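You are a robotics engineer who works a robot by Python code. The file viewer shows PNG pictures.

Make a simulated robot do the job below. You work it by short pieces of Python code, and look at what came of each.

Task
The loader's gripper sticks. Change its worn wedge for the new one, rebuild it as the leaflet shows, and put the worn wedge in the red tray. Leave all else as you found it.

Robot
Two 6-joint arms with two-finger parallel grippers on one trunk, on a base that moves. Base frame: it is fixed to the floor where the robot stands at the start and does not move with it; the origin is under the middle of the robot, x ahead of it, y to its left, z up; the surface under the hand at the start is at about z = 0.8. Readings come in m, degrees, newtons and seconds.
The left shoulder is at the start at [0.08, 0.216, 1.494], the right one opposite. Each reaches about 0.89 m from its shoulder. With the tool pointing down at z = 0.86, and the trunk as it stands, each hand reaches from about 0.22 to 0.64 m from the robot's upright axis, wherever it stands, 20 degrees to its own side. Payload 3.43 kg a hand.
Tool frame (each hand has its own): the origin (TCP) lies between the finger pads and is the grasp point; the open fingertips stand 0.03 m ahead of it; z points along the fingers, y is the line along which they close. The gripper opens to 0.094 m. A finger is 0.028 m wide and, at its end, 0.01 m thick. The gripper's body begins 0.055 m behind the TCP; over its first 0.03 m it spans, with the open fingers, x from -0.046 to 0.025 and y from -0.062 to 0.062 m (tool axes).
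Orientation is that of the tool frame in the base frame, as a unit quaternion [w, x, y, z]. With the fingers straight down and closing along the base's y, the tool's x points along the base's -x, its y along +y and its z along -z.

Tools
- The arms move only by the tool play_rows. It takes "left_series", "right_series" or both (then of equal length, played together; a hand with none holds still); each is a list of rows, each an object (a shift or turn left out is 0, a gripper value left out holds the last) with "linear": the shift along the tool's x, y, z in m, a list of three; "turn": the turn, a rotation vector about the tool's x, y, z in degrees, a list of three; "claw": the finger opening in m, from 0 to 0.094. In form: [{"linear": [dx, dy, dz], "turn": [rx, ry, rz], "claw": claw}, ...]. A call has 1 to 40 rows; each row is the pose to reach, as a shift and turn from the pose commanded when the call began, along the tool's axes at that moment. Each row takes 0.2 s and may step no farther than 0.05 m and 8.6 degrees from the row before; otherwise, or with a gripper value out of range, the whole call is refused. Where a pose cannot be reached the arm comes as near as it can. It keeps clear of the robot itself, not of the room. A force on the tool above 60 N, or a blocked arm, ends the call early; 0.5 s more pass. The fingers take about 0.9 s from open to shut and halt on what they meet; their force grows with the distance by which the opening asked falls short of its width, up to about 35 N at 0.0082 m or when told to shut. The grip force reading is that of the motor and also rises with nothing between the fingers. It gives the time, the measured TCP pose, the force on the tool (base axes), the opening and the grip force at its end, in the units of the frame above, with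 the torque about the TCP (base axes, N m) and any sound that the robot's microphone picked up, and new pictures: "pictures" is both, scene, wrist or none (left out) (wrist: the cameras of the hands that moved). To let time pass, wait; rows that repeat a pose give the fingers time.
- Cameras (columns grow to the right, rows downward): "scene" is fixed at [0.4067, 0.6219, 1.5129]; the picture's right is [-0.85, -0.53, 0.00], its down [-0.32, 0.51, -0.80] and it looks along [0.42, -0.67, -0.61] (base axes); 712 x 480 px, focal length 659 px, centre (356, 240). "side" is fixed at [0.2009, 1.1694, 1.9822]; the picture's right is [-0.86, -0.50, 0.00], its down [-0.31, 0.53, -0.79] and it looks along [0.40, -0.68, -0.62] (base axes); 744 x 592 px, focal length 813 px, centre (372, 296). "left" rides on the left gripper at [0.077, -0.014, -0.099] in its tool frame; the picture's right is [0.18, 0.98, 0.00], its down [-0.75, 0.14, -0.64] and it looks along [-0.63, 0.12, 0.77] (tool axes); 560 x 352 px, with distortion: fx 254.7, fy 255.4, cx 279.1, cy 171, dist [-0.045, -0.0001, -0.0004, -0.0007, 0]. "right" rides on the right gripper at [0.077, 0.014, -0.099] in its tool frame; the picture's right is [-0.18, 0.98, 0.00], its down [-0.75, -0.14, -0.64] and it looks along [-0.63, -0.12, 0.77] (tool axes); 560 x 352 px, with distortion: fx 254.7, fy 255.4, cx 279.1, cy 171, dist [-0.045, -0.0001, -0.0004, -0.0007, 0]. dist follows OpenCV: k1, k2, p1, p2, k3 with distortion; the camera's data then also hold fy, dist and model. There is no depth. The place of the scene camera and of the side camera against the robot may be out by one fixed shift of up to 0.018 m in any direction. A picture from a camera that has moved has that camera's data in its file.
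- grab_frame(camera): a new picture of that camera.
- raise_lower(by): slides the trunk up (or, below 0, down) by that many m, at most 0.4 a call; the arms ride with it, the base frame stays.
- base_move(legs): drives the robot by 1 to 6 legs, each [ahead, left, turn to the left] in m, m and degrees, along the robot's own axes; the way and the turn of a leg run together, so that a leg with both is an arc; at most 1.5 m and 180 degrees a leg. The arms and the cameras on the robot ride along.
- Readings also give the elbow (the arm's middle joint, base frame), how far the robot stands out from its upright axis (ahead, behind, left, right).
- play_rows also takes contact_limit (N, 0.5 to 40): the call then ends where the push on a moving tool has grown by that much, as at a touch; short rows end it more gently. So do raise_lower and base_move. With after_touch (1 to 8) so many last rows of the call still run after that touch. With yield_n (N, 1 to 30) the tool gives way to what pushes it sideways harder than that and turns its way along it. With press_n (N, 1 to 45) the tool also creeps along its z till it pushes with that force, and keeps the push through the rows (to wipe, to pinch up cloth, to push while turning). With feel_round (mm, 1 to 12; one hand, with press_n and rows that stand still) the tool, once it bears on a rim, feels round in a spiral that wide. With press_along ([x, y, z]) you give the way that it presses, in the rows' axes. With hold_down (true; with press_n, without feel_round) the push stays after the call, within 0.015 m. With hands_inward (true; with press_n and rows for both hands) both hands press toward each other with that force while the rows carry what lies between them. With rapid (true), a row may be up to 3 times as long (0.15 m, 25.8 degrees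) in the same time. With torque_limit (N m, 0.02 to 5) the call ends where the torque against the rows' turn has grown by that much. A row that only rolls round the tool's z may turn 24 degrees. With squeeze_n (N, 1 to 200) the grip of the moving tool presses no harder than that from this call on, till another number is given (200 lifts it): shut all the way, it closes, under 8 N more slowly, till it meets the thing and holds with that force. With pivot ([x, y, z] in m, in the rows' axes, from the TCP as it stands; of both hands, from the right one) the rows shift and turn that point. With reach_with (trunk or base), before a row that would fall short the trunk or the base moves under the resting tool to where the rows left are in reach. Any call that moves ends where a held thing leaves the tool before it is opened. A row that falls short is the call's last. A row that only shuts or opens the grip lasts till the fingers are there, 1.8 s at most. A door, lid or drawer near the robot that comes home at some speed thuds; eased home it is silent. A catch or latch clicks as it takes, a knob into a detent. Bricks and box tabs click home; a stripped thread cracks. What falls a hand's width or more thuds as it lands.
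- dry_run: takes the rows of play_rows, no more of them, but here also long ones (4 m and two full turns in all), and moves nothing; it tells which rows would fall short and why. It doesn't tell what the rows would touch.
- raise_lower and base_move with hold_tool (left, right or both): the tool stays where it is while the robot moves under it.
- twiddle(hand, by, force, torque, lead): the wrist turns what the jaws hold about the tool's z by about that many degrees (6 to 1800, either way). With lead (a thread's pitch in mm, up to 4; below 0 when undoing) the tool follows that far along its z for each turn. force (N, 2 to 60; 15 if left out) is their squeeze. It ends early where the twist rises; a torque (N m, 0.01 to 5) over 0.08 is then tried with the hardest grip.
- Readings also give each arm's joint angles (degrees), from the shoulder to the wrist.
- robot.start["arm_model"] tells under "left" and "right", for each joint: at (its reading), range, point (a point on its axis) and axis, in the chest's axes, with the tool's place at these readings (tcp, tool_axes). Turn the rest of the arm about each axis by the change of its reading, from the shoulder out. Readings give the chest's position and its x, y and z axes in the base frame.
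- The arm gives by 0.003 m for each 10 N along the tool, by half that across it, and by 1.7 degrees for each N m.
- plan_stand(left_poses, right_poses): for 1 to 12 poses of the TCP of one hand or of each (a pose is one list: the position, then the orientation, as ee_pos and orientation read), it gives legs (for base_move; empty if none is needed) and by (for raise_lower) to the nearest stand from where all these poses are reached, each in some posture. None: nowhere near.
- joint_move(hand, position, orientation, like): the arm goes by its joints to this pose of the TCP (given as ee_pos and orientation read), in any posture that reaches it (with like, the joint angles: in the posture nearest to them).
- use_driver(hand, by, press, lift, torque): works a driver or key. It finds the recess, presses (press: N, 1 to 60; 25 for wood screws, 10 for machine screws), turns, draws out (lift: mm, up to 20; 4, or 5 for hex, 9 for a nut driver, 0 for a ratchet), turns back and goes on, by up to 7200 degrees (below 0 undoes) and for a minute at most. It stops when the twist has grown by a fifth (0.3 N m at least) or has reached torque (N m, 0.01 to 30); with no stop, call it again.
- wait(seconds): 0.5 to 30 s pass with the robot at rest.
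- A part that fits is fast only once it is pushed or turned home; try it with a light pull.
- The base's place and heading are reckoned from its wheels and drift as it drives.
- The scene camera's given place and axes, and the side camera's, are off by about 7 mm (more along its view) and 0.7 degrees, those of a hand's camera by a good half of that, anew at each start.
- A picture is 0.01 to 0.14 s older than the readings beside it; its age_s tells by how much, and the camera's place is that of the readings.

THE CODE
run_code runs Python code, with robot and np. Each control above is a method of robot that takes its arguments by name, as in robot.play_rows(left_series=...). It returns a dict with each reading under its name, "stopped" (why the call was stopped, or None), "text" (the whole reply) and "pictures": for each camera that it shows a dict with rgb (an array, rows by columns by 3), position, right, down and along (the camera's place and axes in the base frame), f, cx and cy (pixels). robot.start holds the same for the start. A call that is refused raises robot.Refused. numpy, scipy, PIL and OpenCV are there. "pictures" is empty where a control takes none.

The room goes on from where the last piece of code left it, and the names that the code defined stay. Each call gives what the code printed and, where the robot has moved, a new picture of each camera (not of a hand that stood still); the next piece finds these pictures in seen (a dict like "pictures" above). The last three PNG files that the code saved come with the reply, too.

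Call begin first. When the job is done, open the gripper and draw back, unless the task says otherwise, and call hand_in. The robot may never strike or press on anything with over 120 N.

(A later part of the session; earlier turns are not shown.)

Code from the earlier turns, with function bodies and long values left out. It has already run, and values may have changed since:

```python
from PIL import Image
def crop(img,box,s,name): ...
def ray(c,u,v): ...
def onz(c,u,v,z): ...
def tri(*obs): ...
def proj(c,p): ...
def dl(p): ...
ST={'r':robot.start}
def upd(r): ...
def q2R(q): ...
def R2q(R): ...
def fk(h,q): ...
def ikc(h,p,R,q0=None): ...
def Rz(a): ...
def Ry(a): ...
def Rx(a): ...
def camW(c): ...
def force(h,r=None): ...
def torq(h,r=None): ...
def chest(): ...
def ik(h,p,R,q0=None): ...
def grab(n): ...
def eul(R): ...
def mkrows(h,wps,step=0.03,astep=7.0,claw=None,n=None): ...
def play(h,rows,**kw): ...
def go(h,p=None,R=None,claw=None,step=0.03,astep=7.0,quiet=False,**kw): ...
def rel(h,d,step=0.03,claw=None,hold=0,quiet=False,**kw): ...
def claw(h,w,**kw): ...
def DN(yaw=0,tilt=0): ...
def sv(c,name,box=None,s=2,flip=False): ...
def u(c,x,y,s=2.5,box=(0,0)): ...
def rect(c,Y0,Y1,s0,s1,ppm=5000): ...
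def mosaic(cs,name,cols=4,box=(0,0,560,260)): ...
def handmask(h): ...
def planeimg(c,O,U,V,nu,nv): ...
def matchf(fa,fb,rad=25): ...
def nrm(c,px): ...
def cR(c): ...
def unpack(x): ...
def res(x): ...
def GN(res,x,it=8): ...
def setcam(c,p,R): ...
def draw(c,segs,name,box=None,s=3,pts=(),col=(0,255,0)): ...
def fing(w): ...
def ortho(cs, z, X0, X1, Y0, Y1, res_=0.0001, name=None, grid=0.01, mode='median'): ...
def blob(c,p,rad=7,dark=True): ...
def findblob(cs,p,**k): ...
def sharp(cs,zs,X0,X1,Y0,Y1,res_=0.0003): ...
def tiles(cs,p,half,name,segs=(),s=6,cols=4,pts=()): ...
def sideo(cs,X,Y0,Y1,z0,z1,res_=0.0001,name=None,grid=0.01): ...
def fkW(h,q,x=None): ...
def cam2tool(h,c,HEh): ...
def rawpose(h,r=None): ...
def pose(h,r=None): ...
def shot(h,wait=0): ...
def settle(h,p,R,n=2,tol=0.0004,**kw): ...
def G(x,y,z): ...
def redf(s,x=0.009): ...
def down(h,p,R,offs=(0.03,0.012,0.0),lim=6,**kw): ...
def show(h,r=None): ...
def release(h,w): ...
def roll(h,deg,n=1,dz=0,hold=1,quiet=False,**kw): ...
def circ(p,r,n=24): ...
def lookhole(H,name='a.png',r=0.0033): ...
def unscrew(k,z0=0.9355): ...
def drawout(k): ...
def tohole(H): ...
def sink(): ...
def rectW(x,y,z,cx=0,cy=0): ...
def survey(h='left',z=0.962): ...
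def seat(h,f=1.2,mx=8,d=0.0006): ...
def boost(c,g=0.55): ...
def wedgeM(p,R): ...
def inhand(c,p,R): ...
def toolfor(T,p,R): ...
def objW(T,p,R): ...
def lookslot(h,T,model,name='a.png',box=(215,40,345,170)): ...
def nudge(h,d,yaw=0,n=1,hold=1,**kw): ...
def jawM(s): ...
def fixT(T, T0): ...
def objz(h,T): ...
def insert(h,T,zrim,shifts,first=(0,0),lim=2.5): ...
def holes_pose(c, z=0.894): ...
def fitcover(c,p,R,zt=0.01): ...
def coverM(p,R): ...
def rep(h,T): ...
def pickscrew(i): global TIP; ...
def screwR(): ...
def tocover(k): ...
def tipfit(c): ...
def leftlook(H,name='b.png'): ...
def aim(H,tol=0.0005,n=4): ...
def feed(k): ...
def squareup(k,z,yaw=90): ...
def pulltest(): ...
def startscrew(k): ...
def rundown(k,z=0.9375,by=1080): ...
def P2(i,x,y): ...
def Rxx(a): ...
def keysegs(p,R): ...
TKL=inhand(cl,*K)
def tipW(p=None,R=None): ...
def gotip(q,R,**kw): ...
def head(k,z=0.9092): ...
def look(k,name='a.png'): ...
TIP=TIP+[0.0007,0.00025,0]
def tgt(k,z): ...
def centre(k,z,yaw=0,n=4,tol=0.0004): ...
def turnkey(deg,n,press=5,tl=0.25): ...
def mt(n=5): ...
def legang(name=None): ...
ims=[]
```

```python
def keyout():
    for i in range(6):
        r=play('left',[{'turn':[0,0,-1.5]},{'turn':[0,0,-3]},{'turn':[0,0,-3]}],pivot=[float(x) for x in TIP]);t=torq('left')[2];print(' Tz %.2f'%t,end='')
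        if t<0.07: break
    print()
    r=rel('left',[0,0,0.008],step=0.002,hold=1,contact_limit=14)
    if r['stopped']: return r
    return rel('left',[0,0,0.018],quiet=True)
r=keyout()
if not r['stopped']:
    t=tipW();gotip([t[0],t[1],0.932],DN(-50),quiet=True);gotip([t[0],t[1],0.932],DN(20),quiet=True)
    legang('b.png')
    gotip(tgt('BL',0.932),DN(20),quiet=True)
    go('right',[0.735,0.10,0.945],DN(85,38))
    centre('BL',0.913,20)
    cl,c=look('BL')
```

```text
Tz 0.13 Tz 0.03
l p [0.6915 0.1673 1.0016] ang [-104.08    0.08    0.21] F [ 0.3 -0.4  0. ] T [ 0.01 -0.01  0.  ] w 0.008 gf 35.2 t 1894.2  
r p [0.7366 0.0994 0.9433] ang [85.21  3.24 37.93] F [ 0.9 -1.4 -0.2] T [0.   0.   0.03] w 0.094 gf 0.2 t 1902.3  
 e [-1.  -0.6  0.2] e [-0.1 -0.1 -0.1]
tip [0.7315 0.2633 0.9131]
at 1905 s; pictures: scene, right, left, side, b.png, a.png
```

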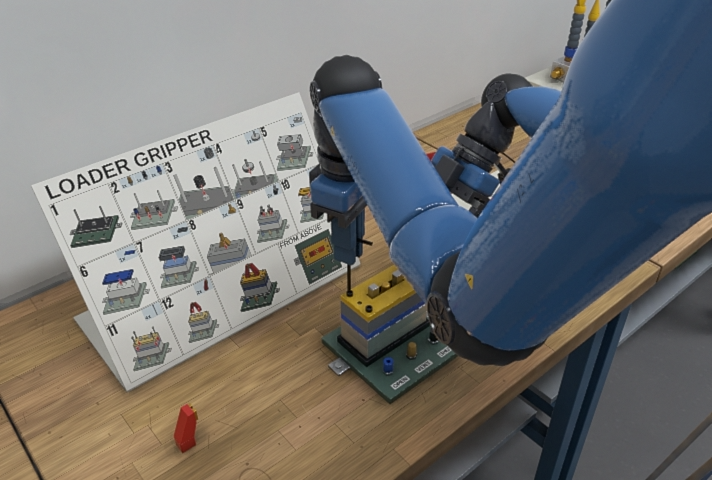

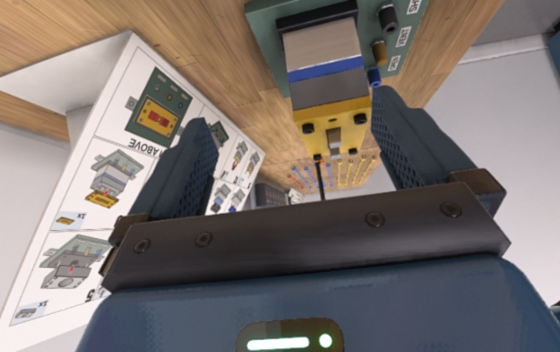

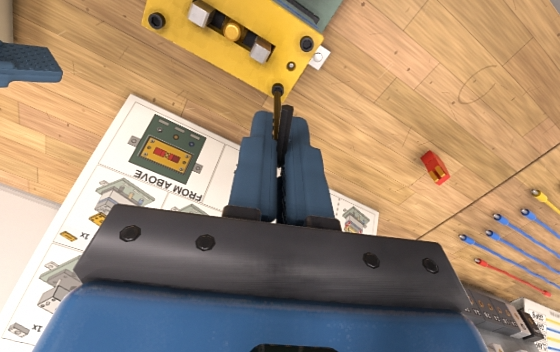

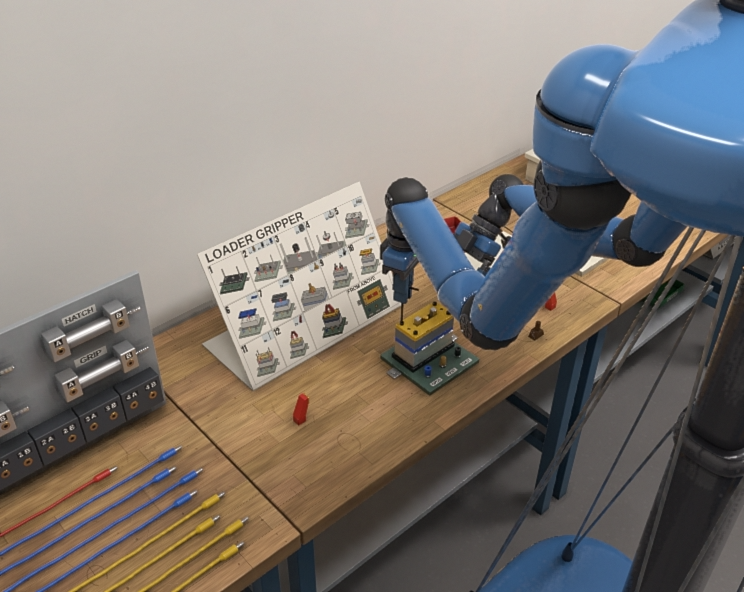

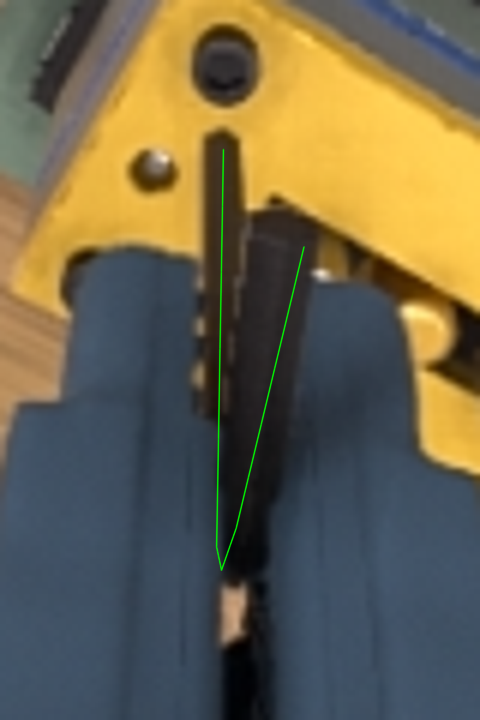

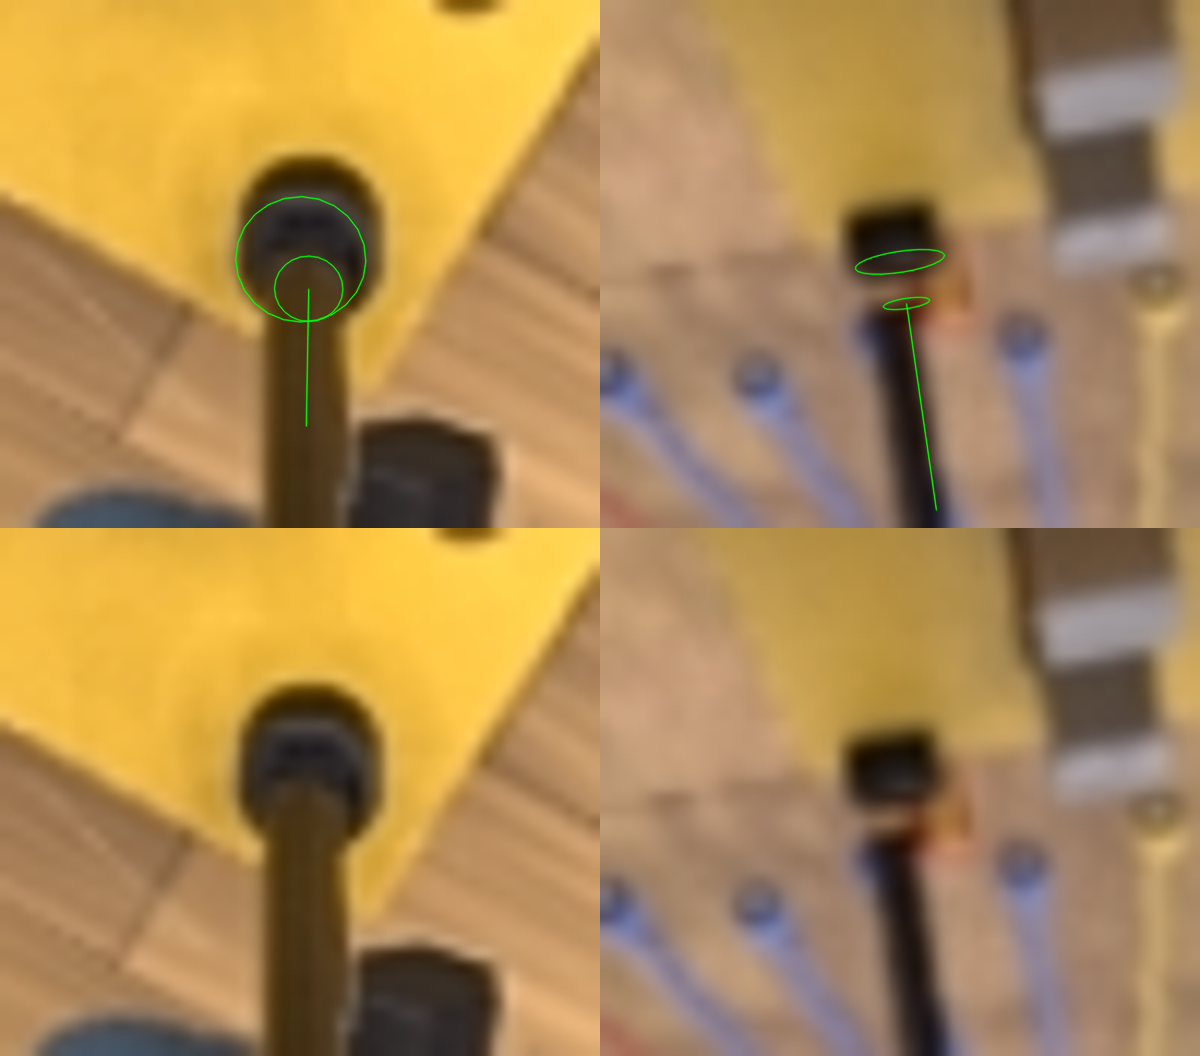

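```python
def snug(k,goal=0.32):
    r=rel('left',[0,0,-0.009],step=0.001,hold=2,contact_limit=3);print(tipW())
    while ST['r']['left_joint angles'][6]>-150:
        rows=[{'turn':[0,0,15*i/8]} for i in range(1,9)]
        r=play('left',rows,pivot=[float(x) for x in TIP],press_n=5,torque_limit=0.25)
        t0=torq('left')[2];ex=[l for l in r['text'].split('\n') if 'sound' in l or 'heard' in l]
        m=mt(3) if t0>0.24 else (np.array([0,0,t0]),force('left'))
        print('yaw %.0f tip %s Tz %.2f mean %.2f F %s w %.4f'%(eul(pose('left')[1])[0],tipW(),t0,m[0][2],np.round(m[1],1),ST['r']['left_gripper_width']),r['stopped'] or '',ex or '')
        if m[0][2]>goal or ST['r']['left_gripper_width']>0.0102 or ex: return True
        if r['stopped'] and 'torque' not in r['stopped'] and 'twist' not in r['stopped']: return False
        if eul(pose('left')[1])[0]<-150: return False
    return False
ok=snug('BL');print(ok)
cl,c=look('BL')
```

```text
l p [0.7316 0.2628 0.9983] ang [19.99 -0.11 -0.06] F [0.3 0.4 1.3] T [-0.03  0.02 -0.04] w 0.008 gf 34.8 t 1906.3 TOUCH in row 6 ( 
[0.7312 0.2626 0.9102]
yaw 5 tip [0.7323 0.2628 0.9106] Tz 0.02 mean 0.02 F [-1.2 -0.5  4.2] w 0.0080  
yaw -10 tip [0.7317 0.2626 0.9106] Tz 0.00 mean 0.00 F [-1.3  0.8  4.9] w 0.0080  
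yaw -25 tip [0.732  0.263  0.9103] Tz 0.04 mean 0.04 F [-1.1  1.3  6.2] w 0.0080  
yaw -40 tip [0.732  0.2635 0.9101] Tz 0.00 mean 0.00 F [-0.2  0.4  5.2] w 0.0080  
yaw -55 tip [0.7316 0.2636 0.9096] Tz 0.02 mean 0.02 F [-0.9 -0.4  5.6] w 0.0080  
yaw -70 tip [0.7323 0.2634 0.9102] Tz 0.00 mean 0.00 F [-0.2  1.5  5.5] w 0.0080  
yaw -85 tip [0.7317 0.2636 0.9098] Tz 0.03 mean 0.03 F [-0.9  0.3  3.6] w 0.0080  
yaw -100 tip [0.7317 0.2633 0.9098] Tz 0.03 mean 0.03 F [0.4 1.  3.9] w 0.0080  
yaw -115 tip [0.7327 0.2635 0.9101] Tz 0.00 mean 0.00 F [-0.3  0.7  3.5] w 0.0080  
yaw -130 tip [0.7332 0.2639 0.9099] Tz 0.01 mean 0.01 F [0.  0.  4.8] w 0.0080  
yaw -145 tip [0.7331 0.2632 0.9098] Tz 0.01 mean 0.01 F [0.5 1.5 5. ] w 0.0080  
yaw -160 tip [0.7334 0.2638 0.9093] Tz 0.00 mean 0.00 F [ 0.5 -0.   6. ] w 0.0080  
False
tip [0.733  0.264  0.9092]
at 1931 s; pictures: scene, left, side, a.png
```

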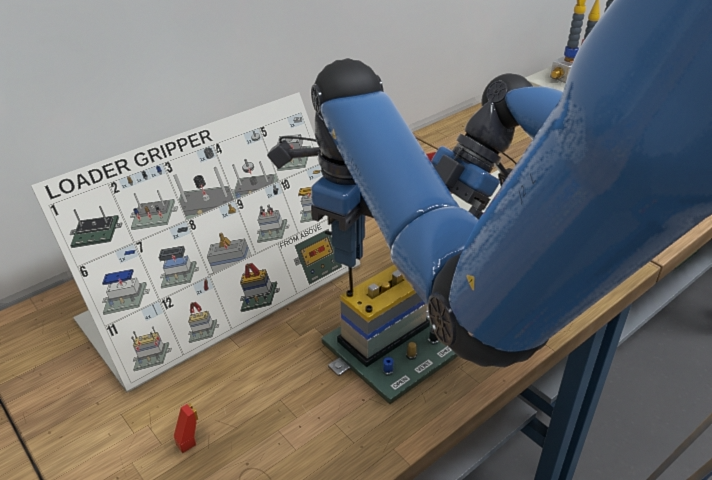

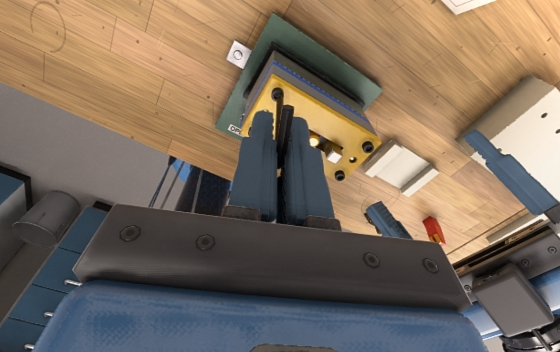

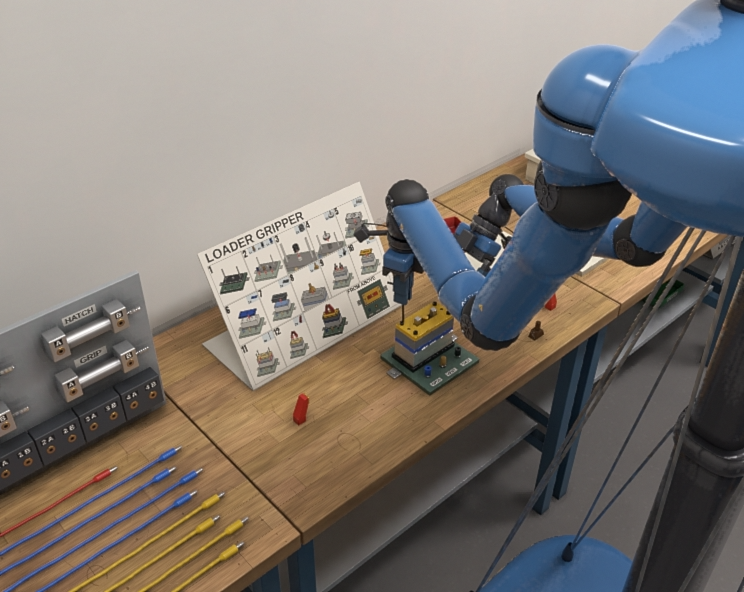

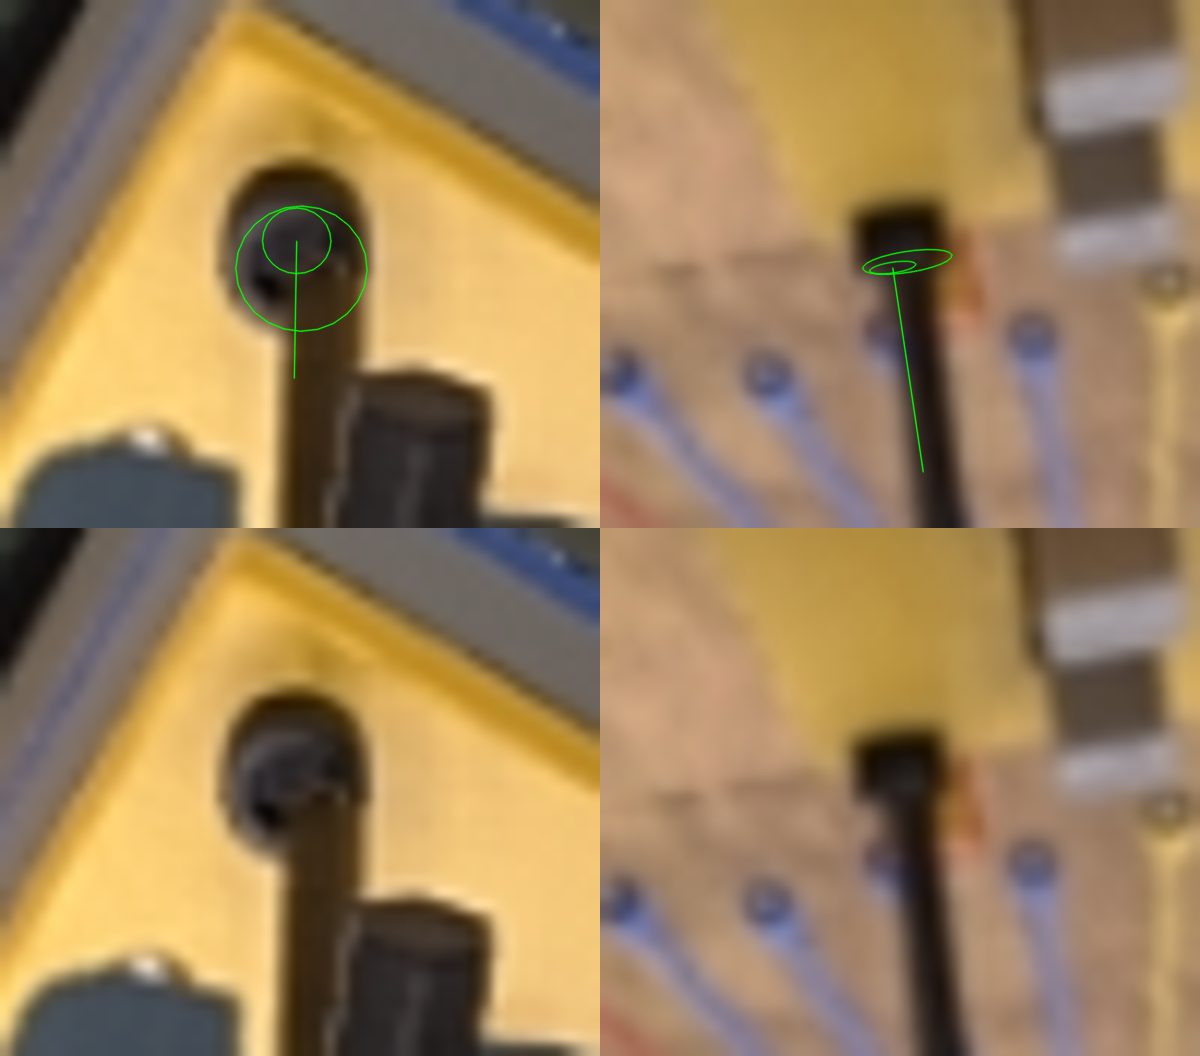

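```python
rel('left',[0,0,0.02],step=0.005)
t=tipW();gotip([t[0],t[1],0.932],DN(-80),quiet=True);gotip([t[0],t[1],0.932],DN(0),quiet=True)
gotip([0.72,0.20,0.935],DN(0),quiet=True)
go('right',[0.715,0.085,0.965],DN(85,42))
cl=shot('left',0.5);c=shot('right')
K=objW(TKL,cl['tp'],cl['tR'])
draw(cl,keysegs(*K),'a.png',(240,70,320,190),8)
u,v=np.round(np.ravel(proj(c,tipW()))).astype(int);print(u,v)
draw(c,keysegs(*K),'b.png',(u-50,v-30,u+50,v+90),8)
```

```text
l p [0.7318 0.2632 1.0165] ang [-159.99    0.18    0.15] F [ 0.3 -0.  -0.1] T [-0.02  0.02 -0.01] w 0.008 gf 35.2 t 1931.8  
r p [0.7146 0.0851 0.9651] ang [85.08  3.47 41.86] F [-1.5 -0.5 -0.3] T [-0.   -0.02 -0.02] w 0.094 gf 0.1 t 1939.5  
303 144
at 1940 s; pictures: scene, right, left, side, a.png, b.png
```

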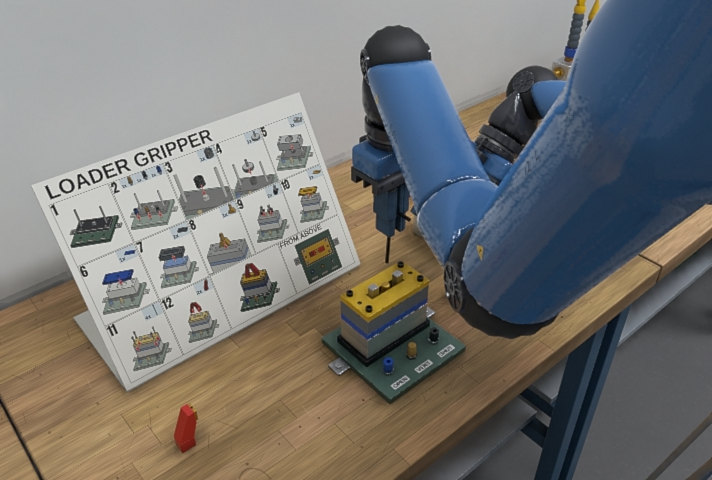

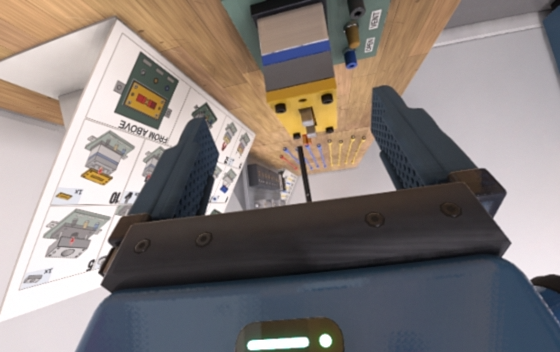

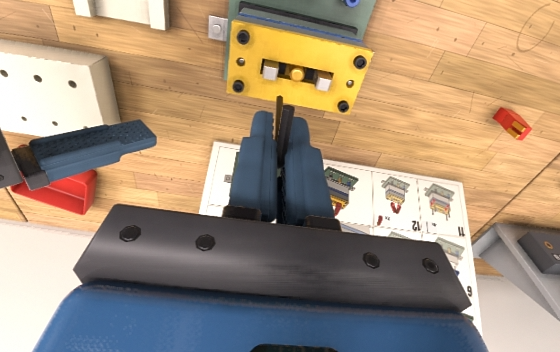

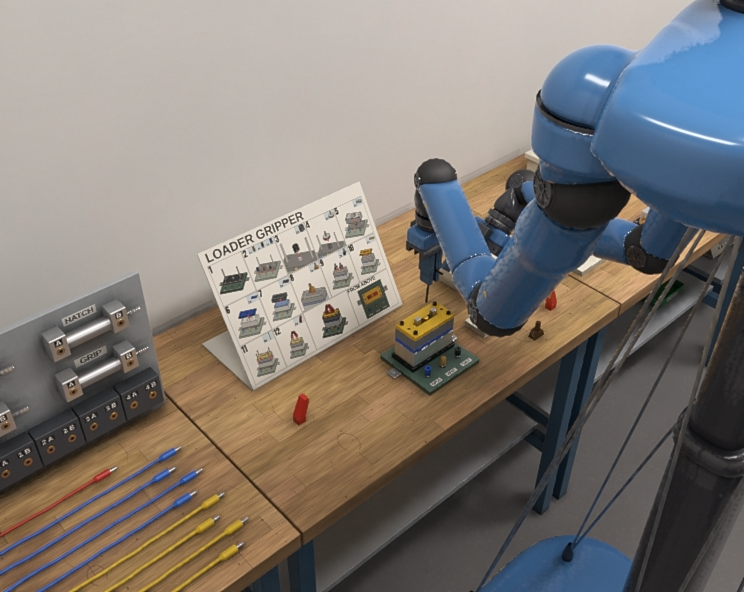

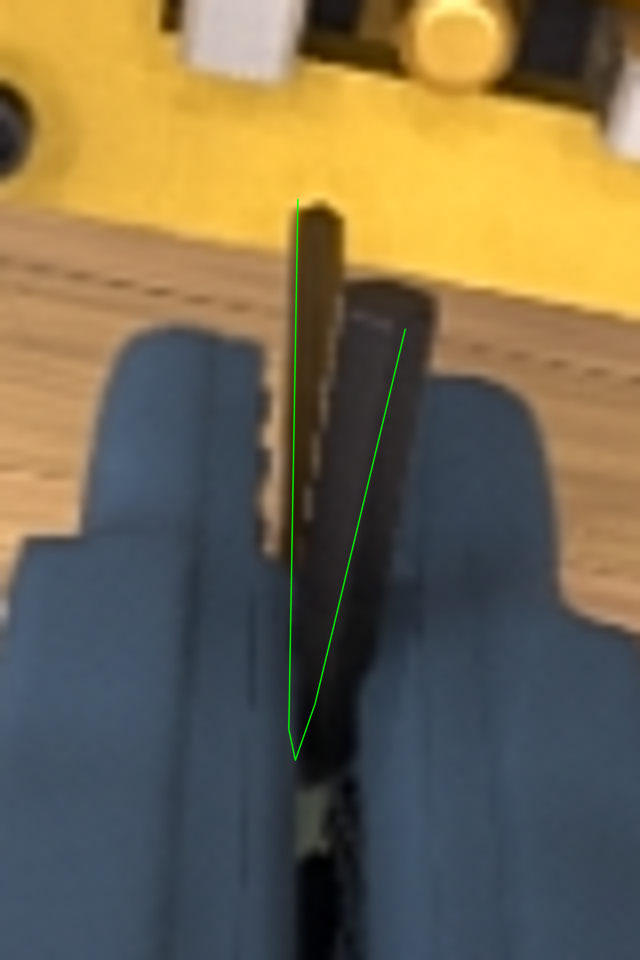

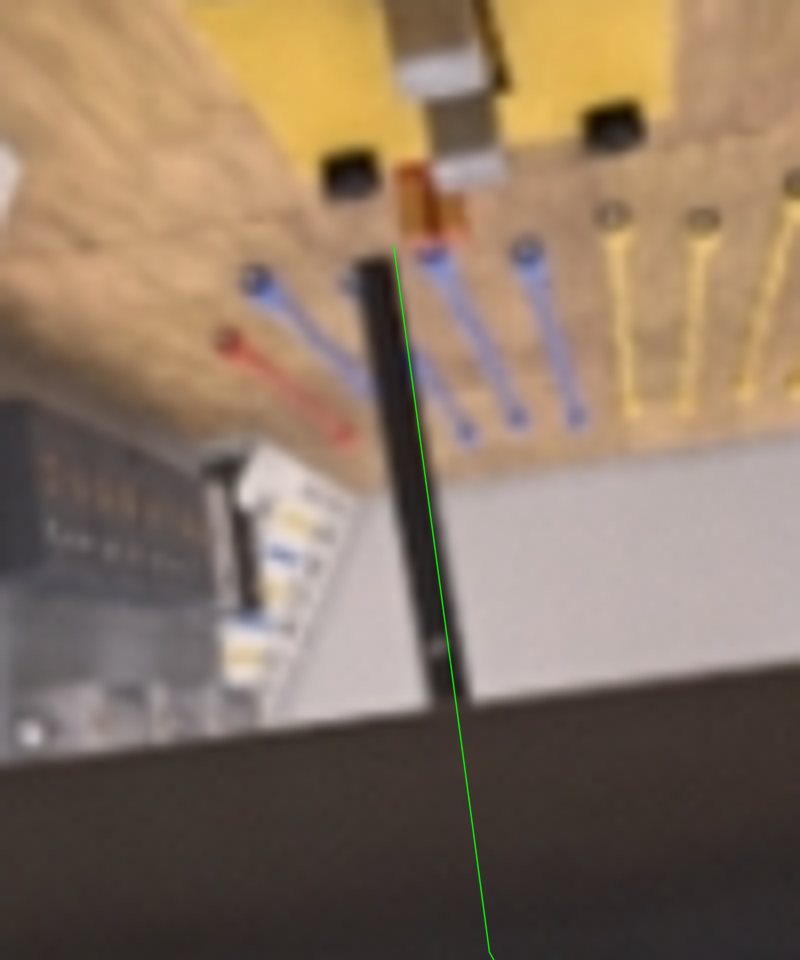

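```python
def px(x,y,box,s): return (box[0]+(x+0.5)/s-0.5,box[1]+(y+0.5)/s-0.5)
t,e=tri((cl,*px(319,224,(240,70),8)),(c,*px(373,260,(u-50,v-30),8)));print(t,e)
TIP=cl['tR'].T@(t-cl['tp']);print(TIP)
gotip(tgt('BL',0.932),DN(20),quiet=True)
go('right',[0.735,0.105,0.945],DN(85,38),quiet=True)
LO=np.array([0.0,0.0005,0])
centre('BL',0.9115,20)
cl,c=look('BL')
```

```text
[0.723  0.2024 0.9346] [0.0005, 0.0005]
[-0.0029  0.0022  0.0874]
 e [-0.5 -0.6  1. ] e [ 0.6  0.7 -0.2] e [0.5 0.2 0.6] e [-1.  -0.5 -0.3]
tip [0.7309 0.2626 0.9111]
at 1946 s; pictures: scene, right, left, side, a.png
```

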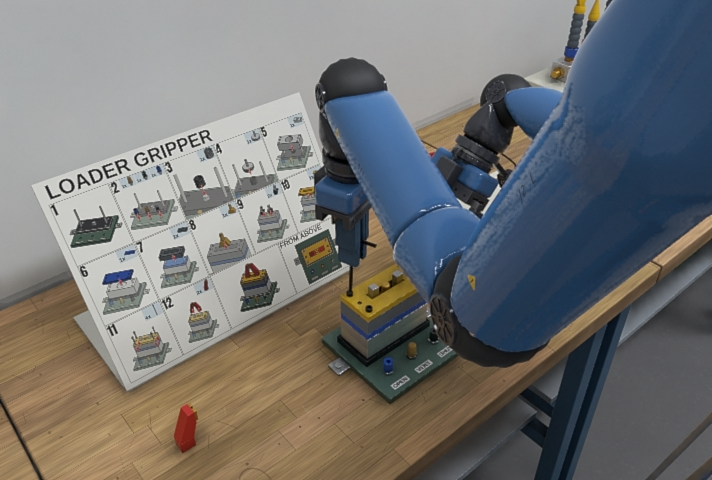

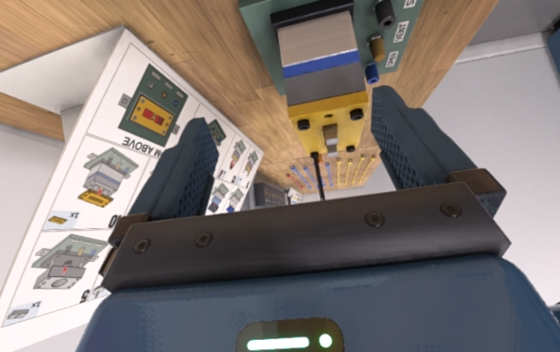

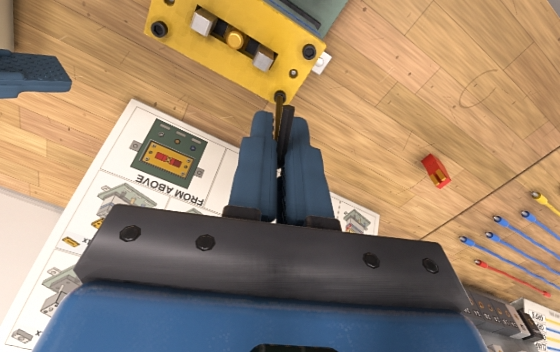

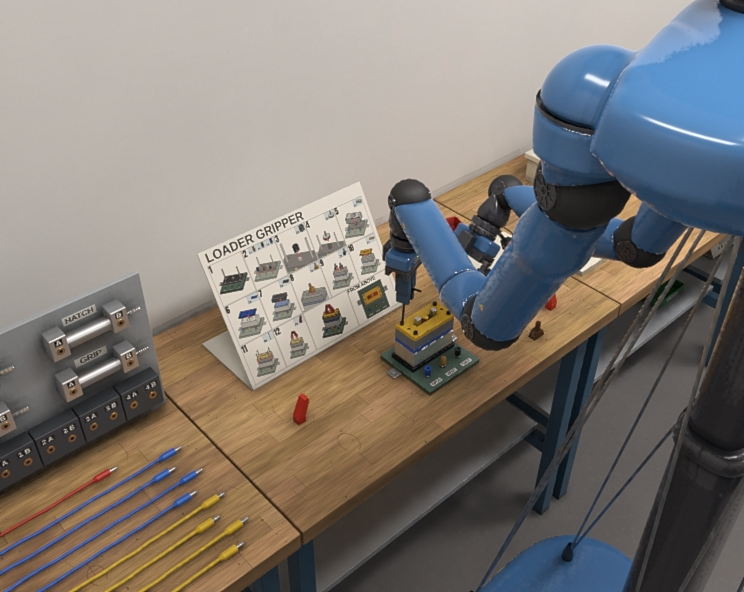

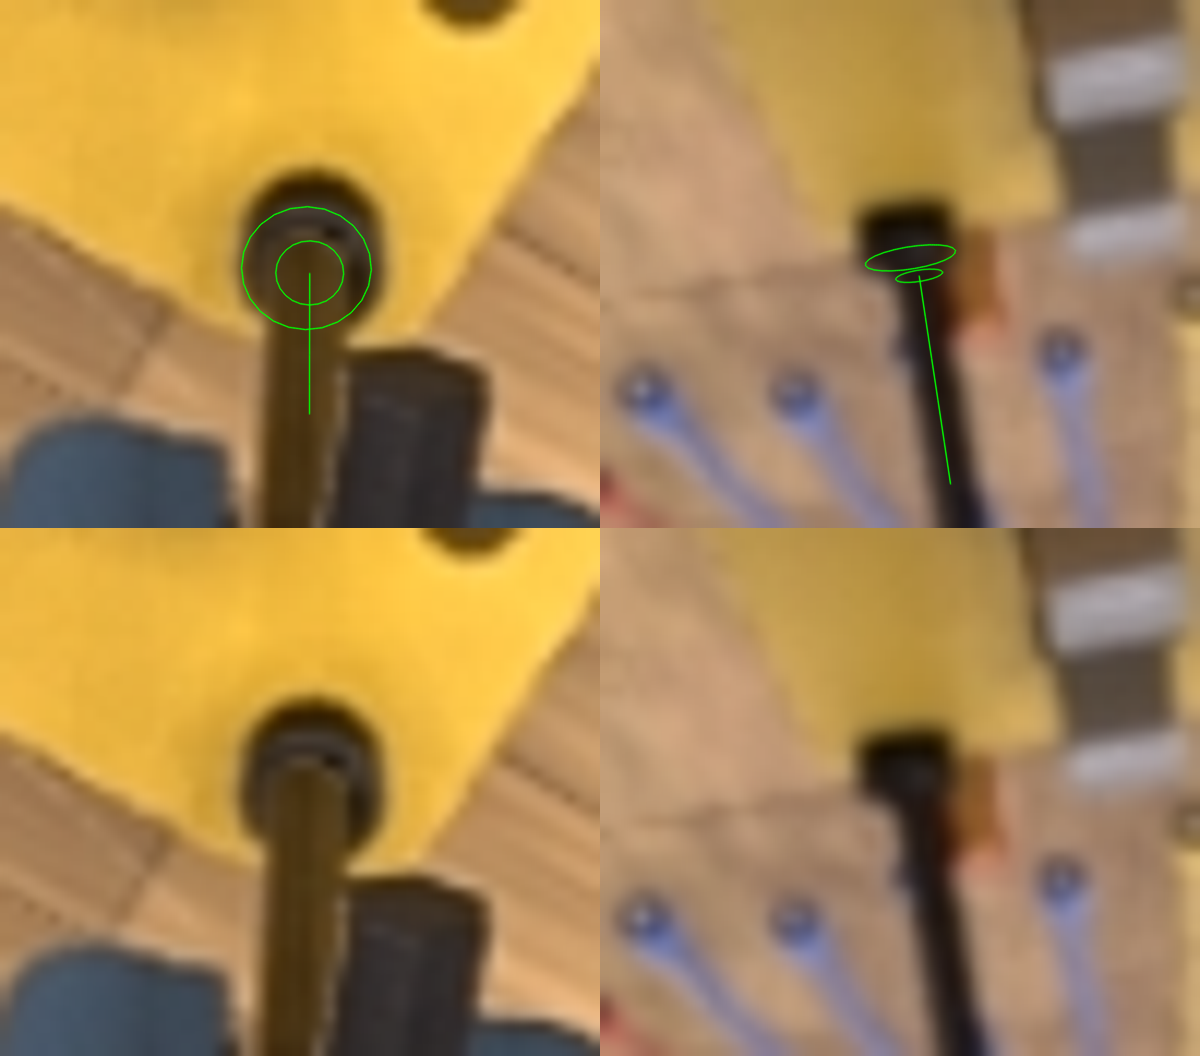

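```python
def land(k,yaw,tol=0.00045,n=8):
    for i in range(n):
        gotip(tgt(k,0.9125),DN(yaw),quiet=True)
        p,R=pose('left');d=tgt(k,0.9125)-tipW();d[2]=0
        rows=[{'linear':[float(x) for x in R.T@(d+[0,0,-0.001*j])]} for j in range(0,9)]
        r=play('left',rows,contact_limit=2)
        e=tipW()-tgt(k,0.91);print(' e',(e*1000).round(1),end='')
        if np.linalg.norm(e[:2])<tol or e[2]<-0.0022: print();return True
        rel('left',[0,0,0.003],quiet=True)
    print();return False
def snug(k,goal=0.32):
    z0=tipW()[2];y0=eul(pose('left')[1])[0];IN=False
    while ST['r']['left_joint angles'][6]>-150:
        rows=[{'turn':[0,0,15*i/6]} for i in range(1,7)]
        r=play('left',rows,pivot=[float(x) for x in TIP],press_n=4 if IN else 3,torque_limit=0.25)
        t0=torq('left')[2];ex=[l for l in r['text'].split('\n') if 'sound' in l or 'heard' in l]
        m=mt(3) if t0>0.26 else (np.array([0,0,t0]),force('left'))
        yw=eul(pose('left')[1])[0]
        IN=IN or t0>0.1 or tipW()[2]<0.9080
        print('yaw %.0f tip %s Tz %.2f mean %.2f F %s w %.4f'%(yw,tipW(),t0,m[0][2],np.round(m[1],1),ST['r']['left_gripper_width']),r['stopped'] or '',ex or '')
        if m[0][2]>goal or ST['r']['left_gripper_width']>0.0102 or ex: return True
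        if r['stopped'] and 'torque' not in r['stopped'] and 'twist' not in r['stopped']: return False
        if yw<-150 or (not IN and y0-yw>70): return False
    return False
LO=np.array([0.0003,0.0004,0])
if land('BL',20):
    look('BL','b.png');ok=snug('BL');print(ok)
cl,c=look('BL')
```

```text
e [-0.1 -0.2 -0.6]
tip [0.7321 0.2627 0.9093]
yaw 5 tip [0.7319 0.2629 0.9092] Tz 0.01 mean 0.01 F [ 0.7 -0.2  3.6] w 0.0080  
yaw -10 tip [0.7318 0.2629 0.9092] Tz 0.01 mean 0.01 F [0.2 0.2 2.4] w 0.0080  
yaw -25 tip [0.7319 0.2625 0.9087] Tz 0.00 mean 0.00 F [-1.1 -0.7  1.3] w 0.0080  
yaw -40 tip [0.7322 0.2624 0.9071] Tz 0.06 mean 0.06 F [ 0.1 -0.8  2.7] w 0.0080  
yaw -54 tip [0.7328 0.2628 0.9067] Tz 0.17 mean 0.17 F [1.7 0.2 4.5] w 0.0085  
yaw -70 tip [0.7332 0.2626 0.9066] Tz 0.18 mean 0.18 F [ 0.1 -0.2  5.7] w 0.0085  
yaw -85 tip [0.7332 0.2616 0.907 ] Tz 0.19 mean 0.19 F [ 1.1 -1.5  2. ] w 0.0086  
yaw -100 tip [0.7333 0.2625 0.9061] Tz 0.30 mean 0.22 F [ 0.1 -2.1  5.2] w 0.0086  
yaw -115 tip [0.733  0.262  0.9069] Tz 0.26 mean 0.26 F [ 1.2 -2.8  4. ] w 0.0085  
yaw -130 tip [0.7329 0.2622 0.906 ] Tz 0.31 mean 0.27 F [-0.2 -2.2  5.5] w 0.0085  
yaw -144 tip [0.7329 0.262  0.9066] Tz 0.33 mean 0.30 F [-0.3 -2.6  3.6] w 0.0086  
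yaw -160 tip [0.7325 0.2615 0.9065] Tz 0.40 mean 0.34 F [-1.7 -2.6  3.7] w 0.0086  
True
tip [0.7324 0.2612 0.9066]
at 1975 s; pictures: scene, left, side, b.png, a.png
```

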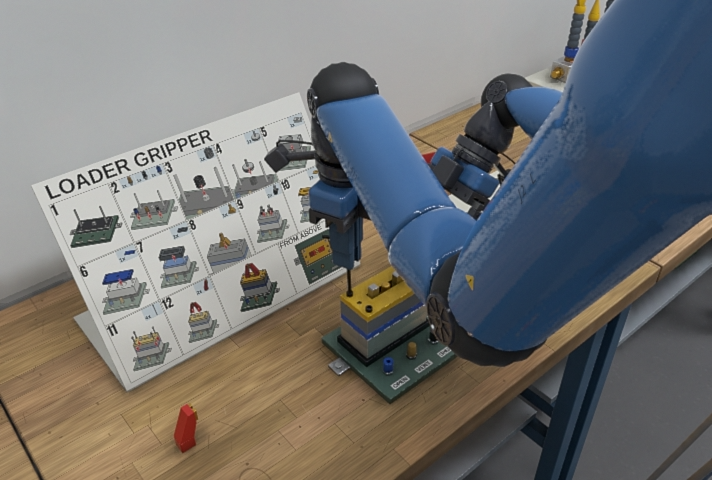

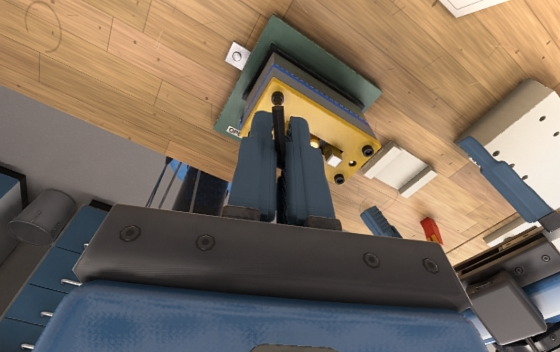

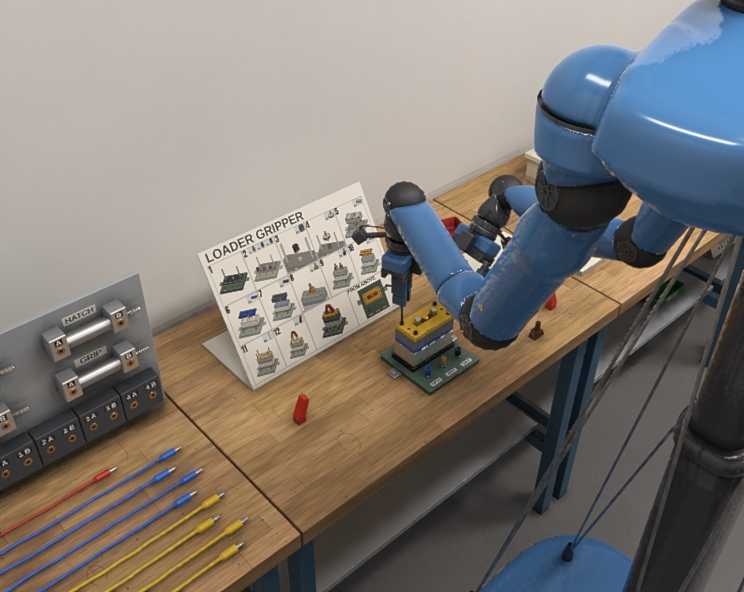

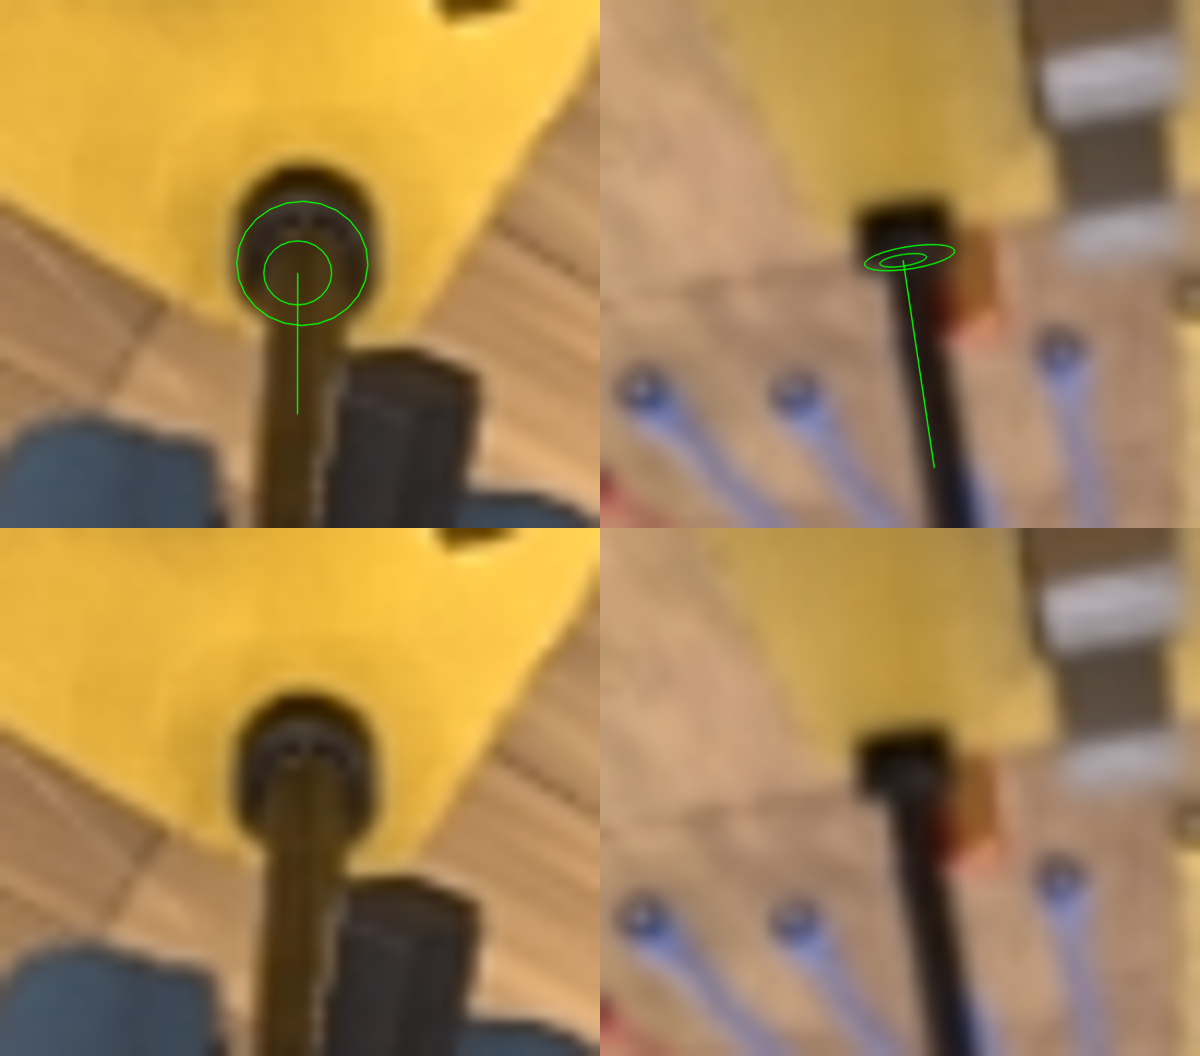

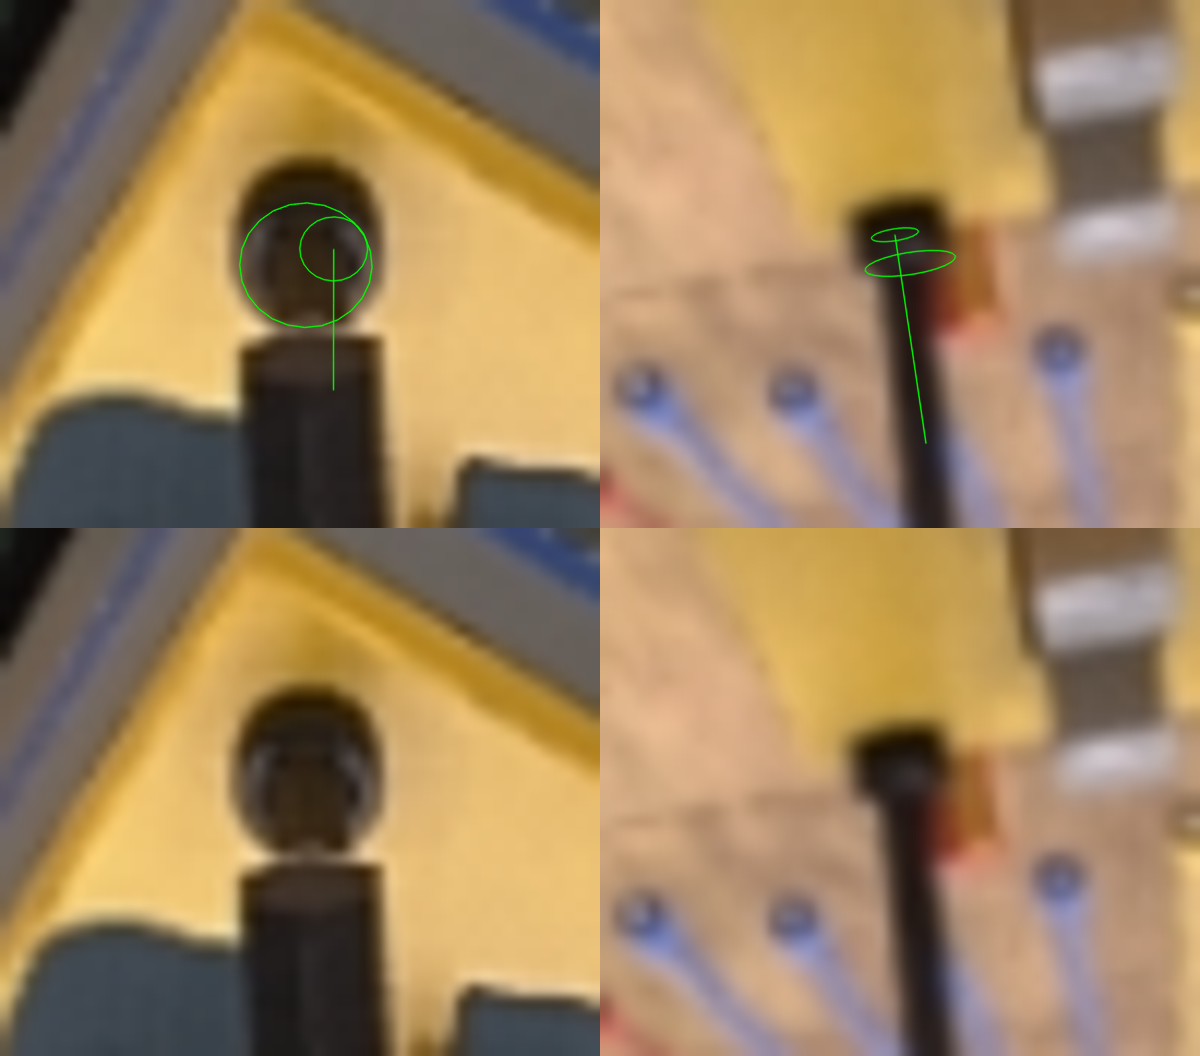

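```python
def remeasure():
    global mcl,mc,mbox
    t=tipW();y=eul(pose('left')[1])[0]
    gotip([t[0],t[1],0.932],DN(y/2),quiet=True);gotip([t[0],t[1],0.932],DN(0),quiet=True)
    gotip([0.72,0.20,0.935],DN(0),quiet=True)
    go('right',[0.715,0.085,0.965],DN(85,42),quiet=True)
    mcl=shot('left',0.5);mc=shot('right')
    u,v=np.round(np.ravel(proj(mc,tipW(mcl['tp'],mcl['tR'])))).astype(int);mbox=(u-40,v-30,u+40,v+90)
    t=tipW(mcl['tp'],mcl['tR'])
    Image.fromarray(np.hstack([draw(mcl,[],None,(240,70,320,190),8,[t]),draw(mc,[],None,mbox,8,[t])])).save('a.png')
def settip(a,b):
    global TIP
    t,e=tri((mcl,*px(a[0],a[1],(240,70),8)),(mc,*px(b[0]-640,b[1],mbox,8)));TIP=mcl['tR'].T@(t-mcl['tp']);print(TIP,e)
r=keyout()
if not r['stopped']: remeasure()
```

```text
Tz 0.15 Tz 0.07 Tz 0.05
l p [0.733  0.266  1.0011] ang [-151.09    0.12    0.08] F [-1.1 -0.8 -1. ] T [ 0.01  0.01 -0.02] w 0.0082 gf 34.9 t 1978.0
at 1986 s; pictures: scene, right, left, side, a.png
```

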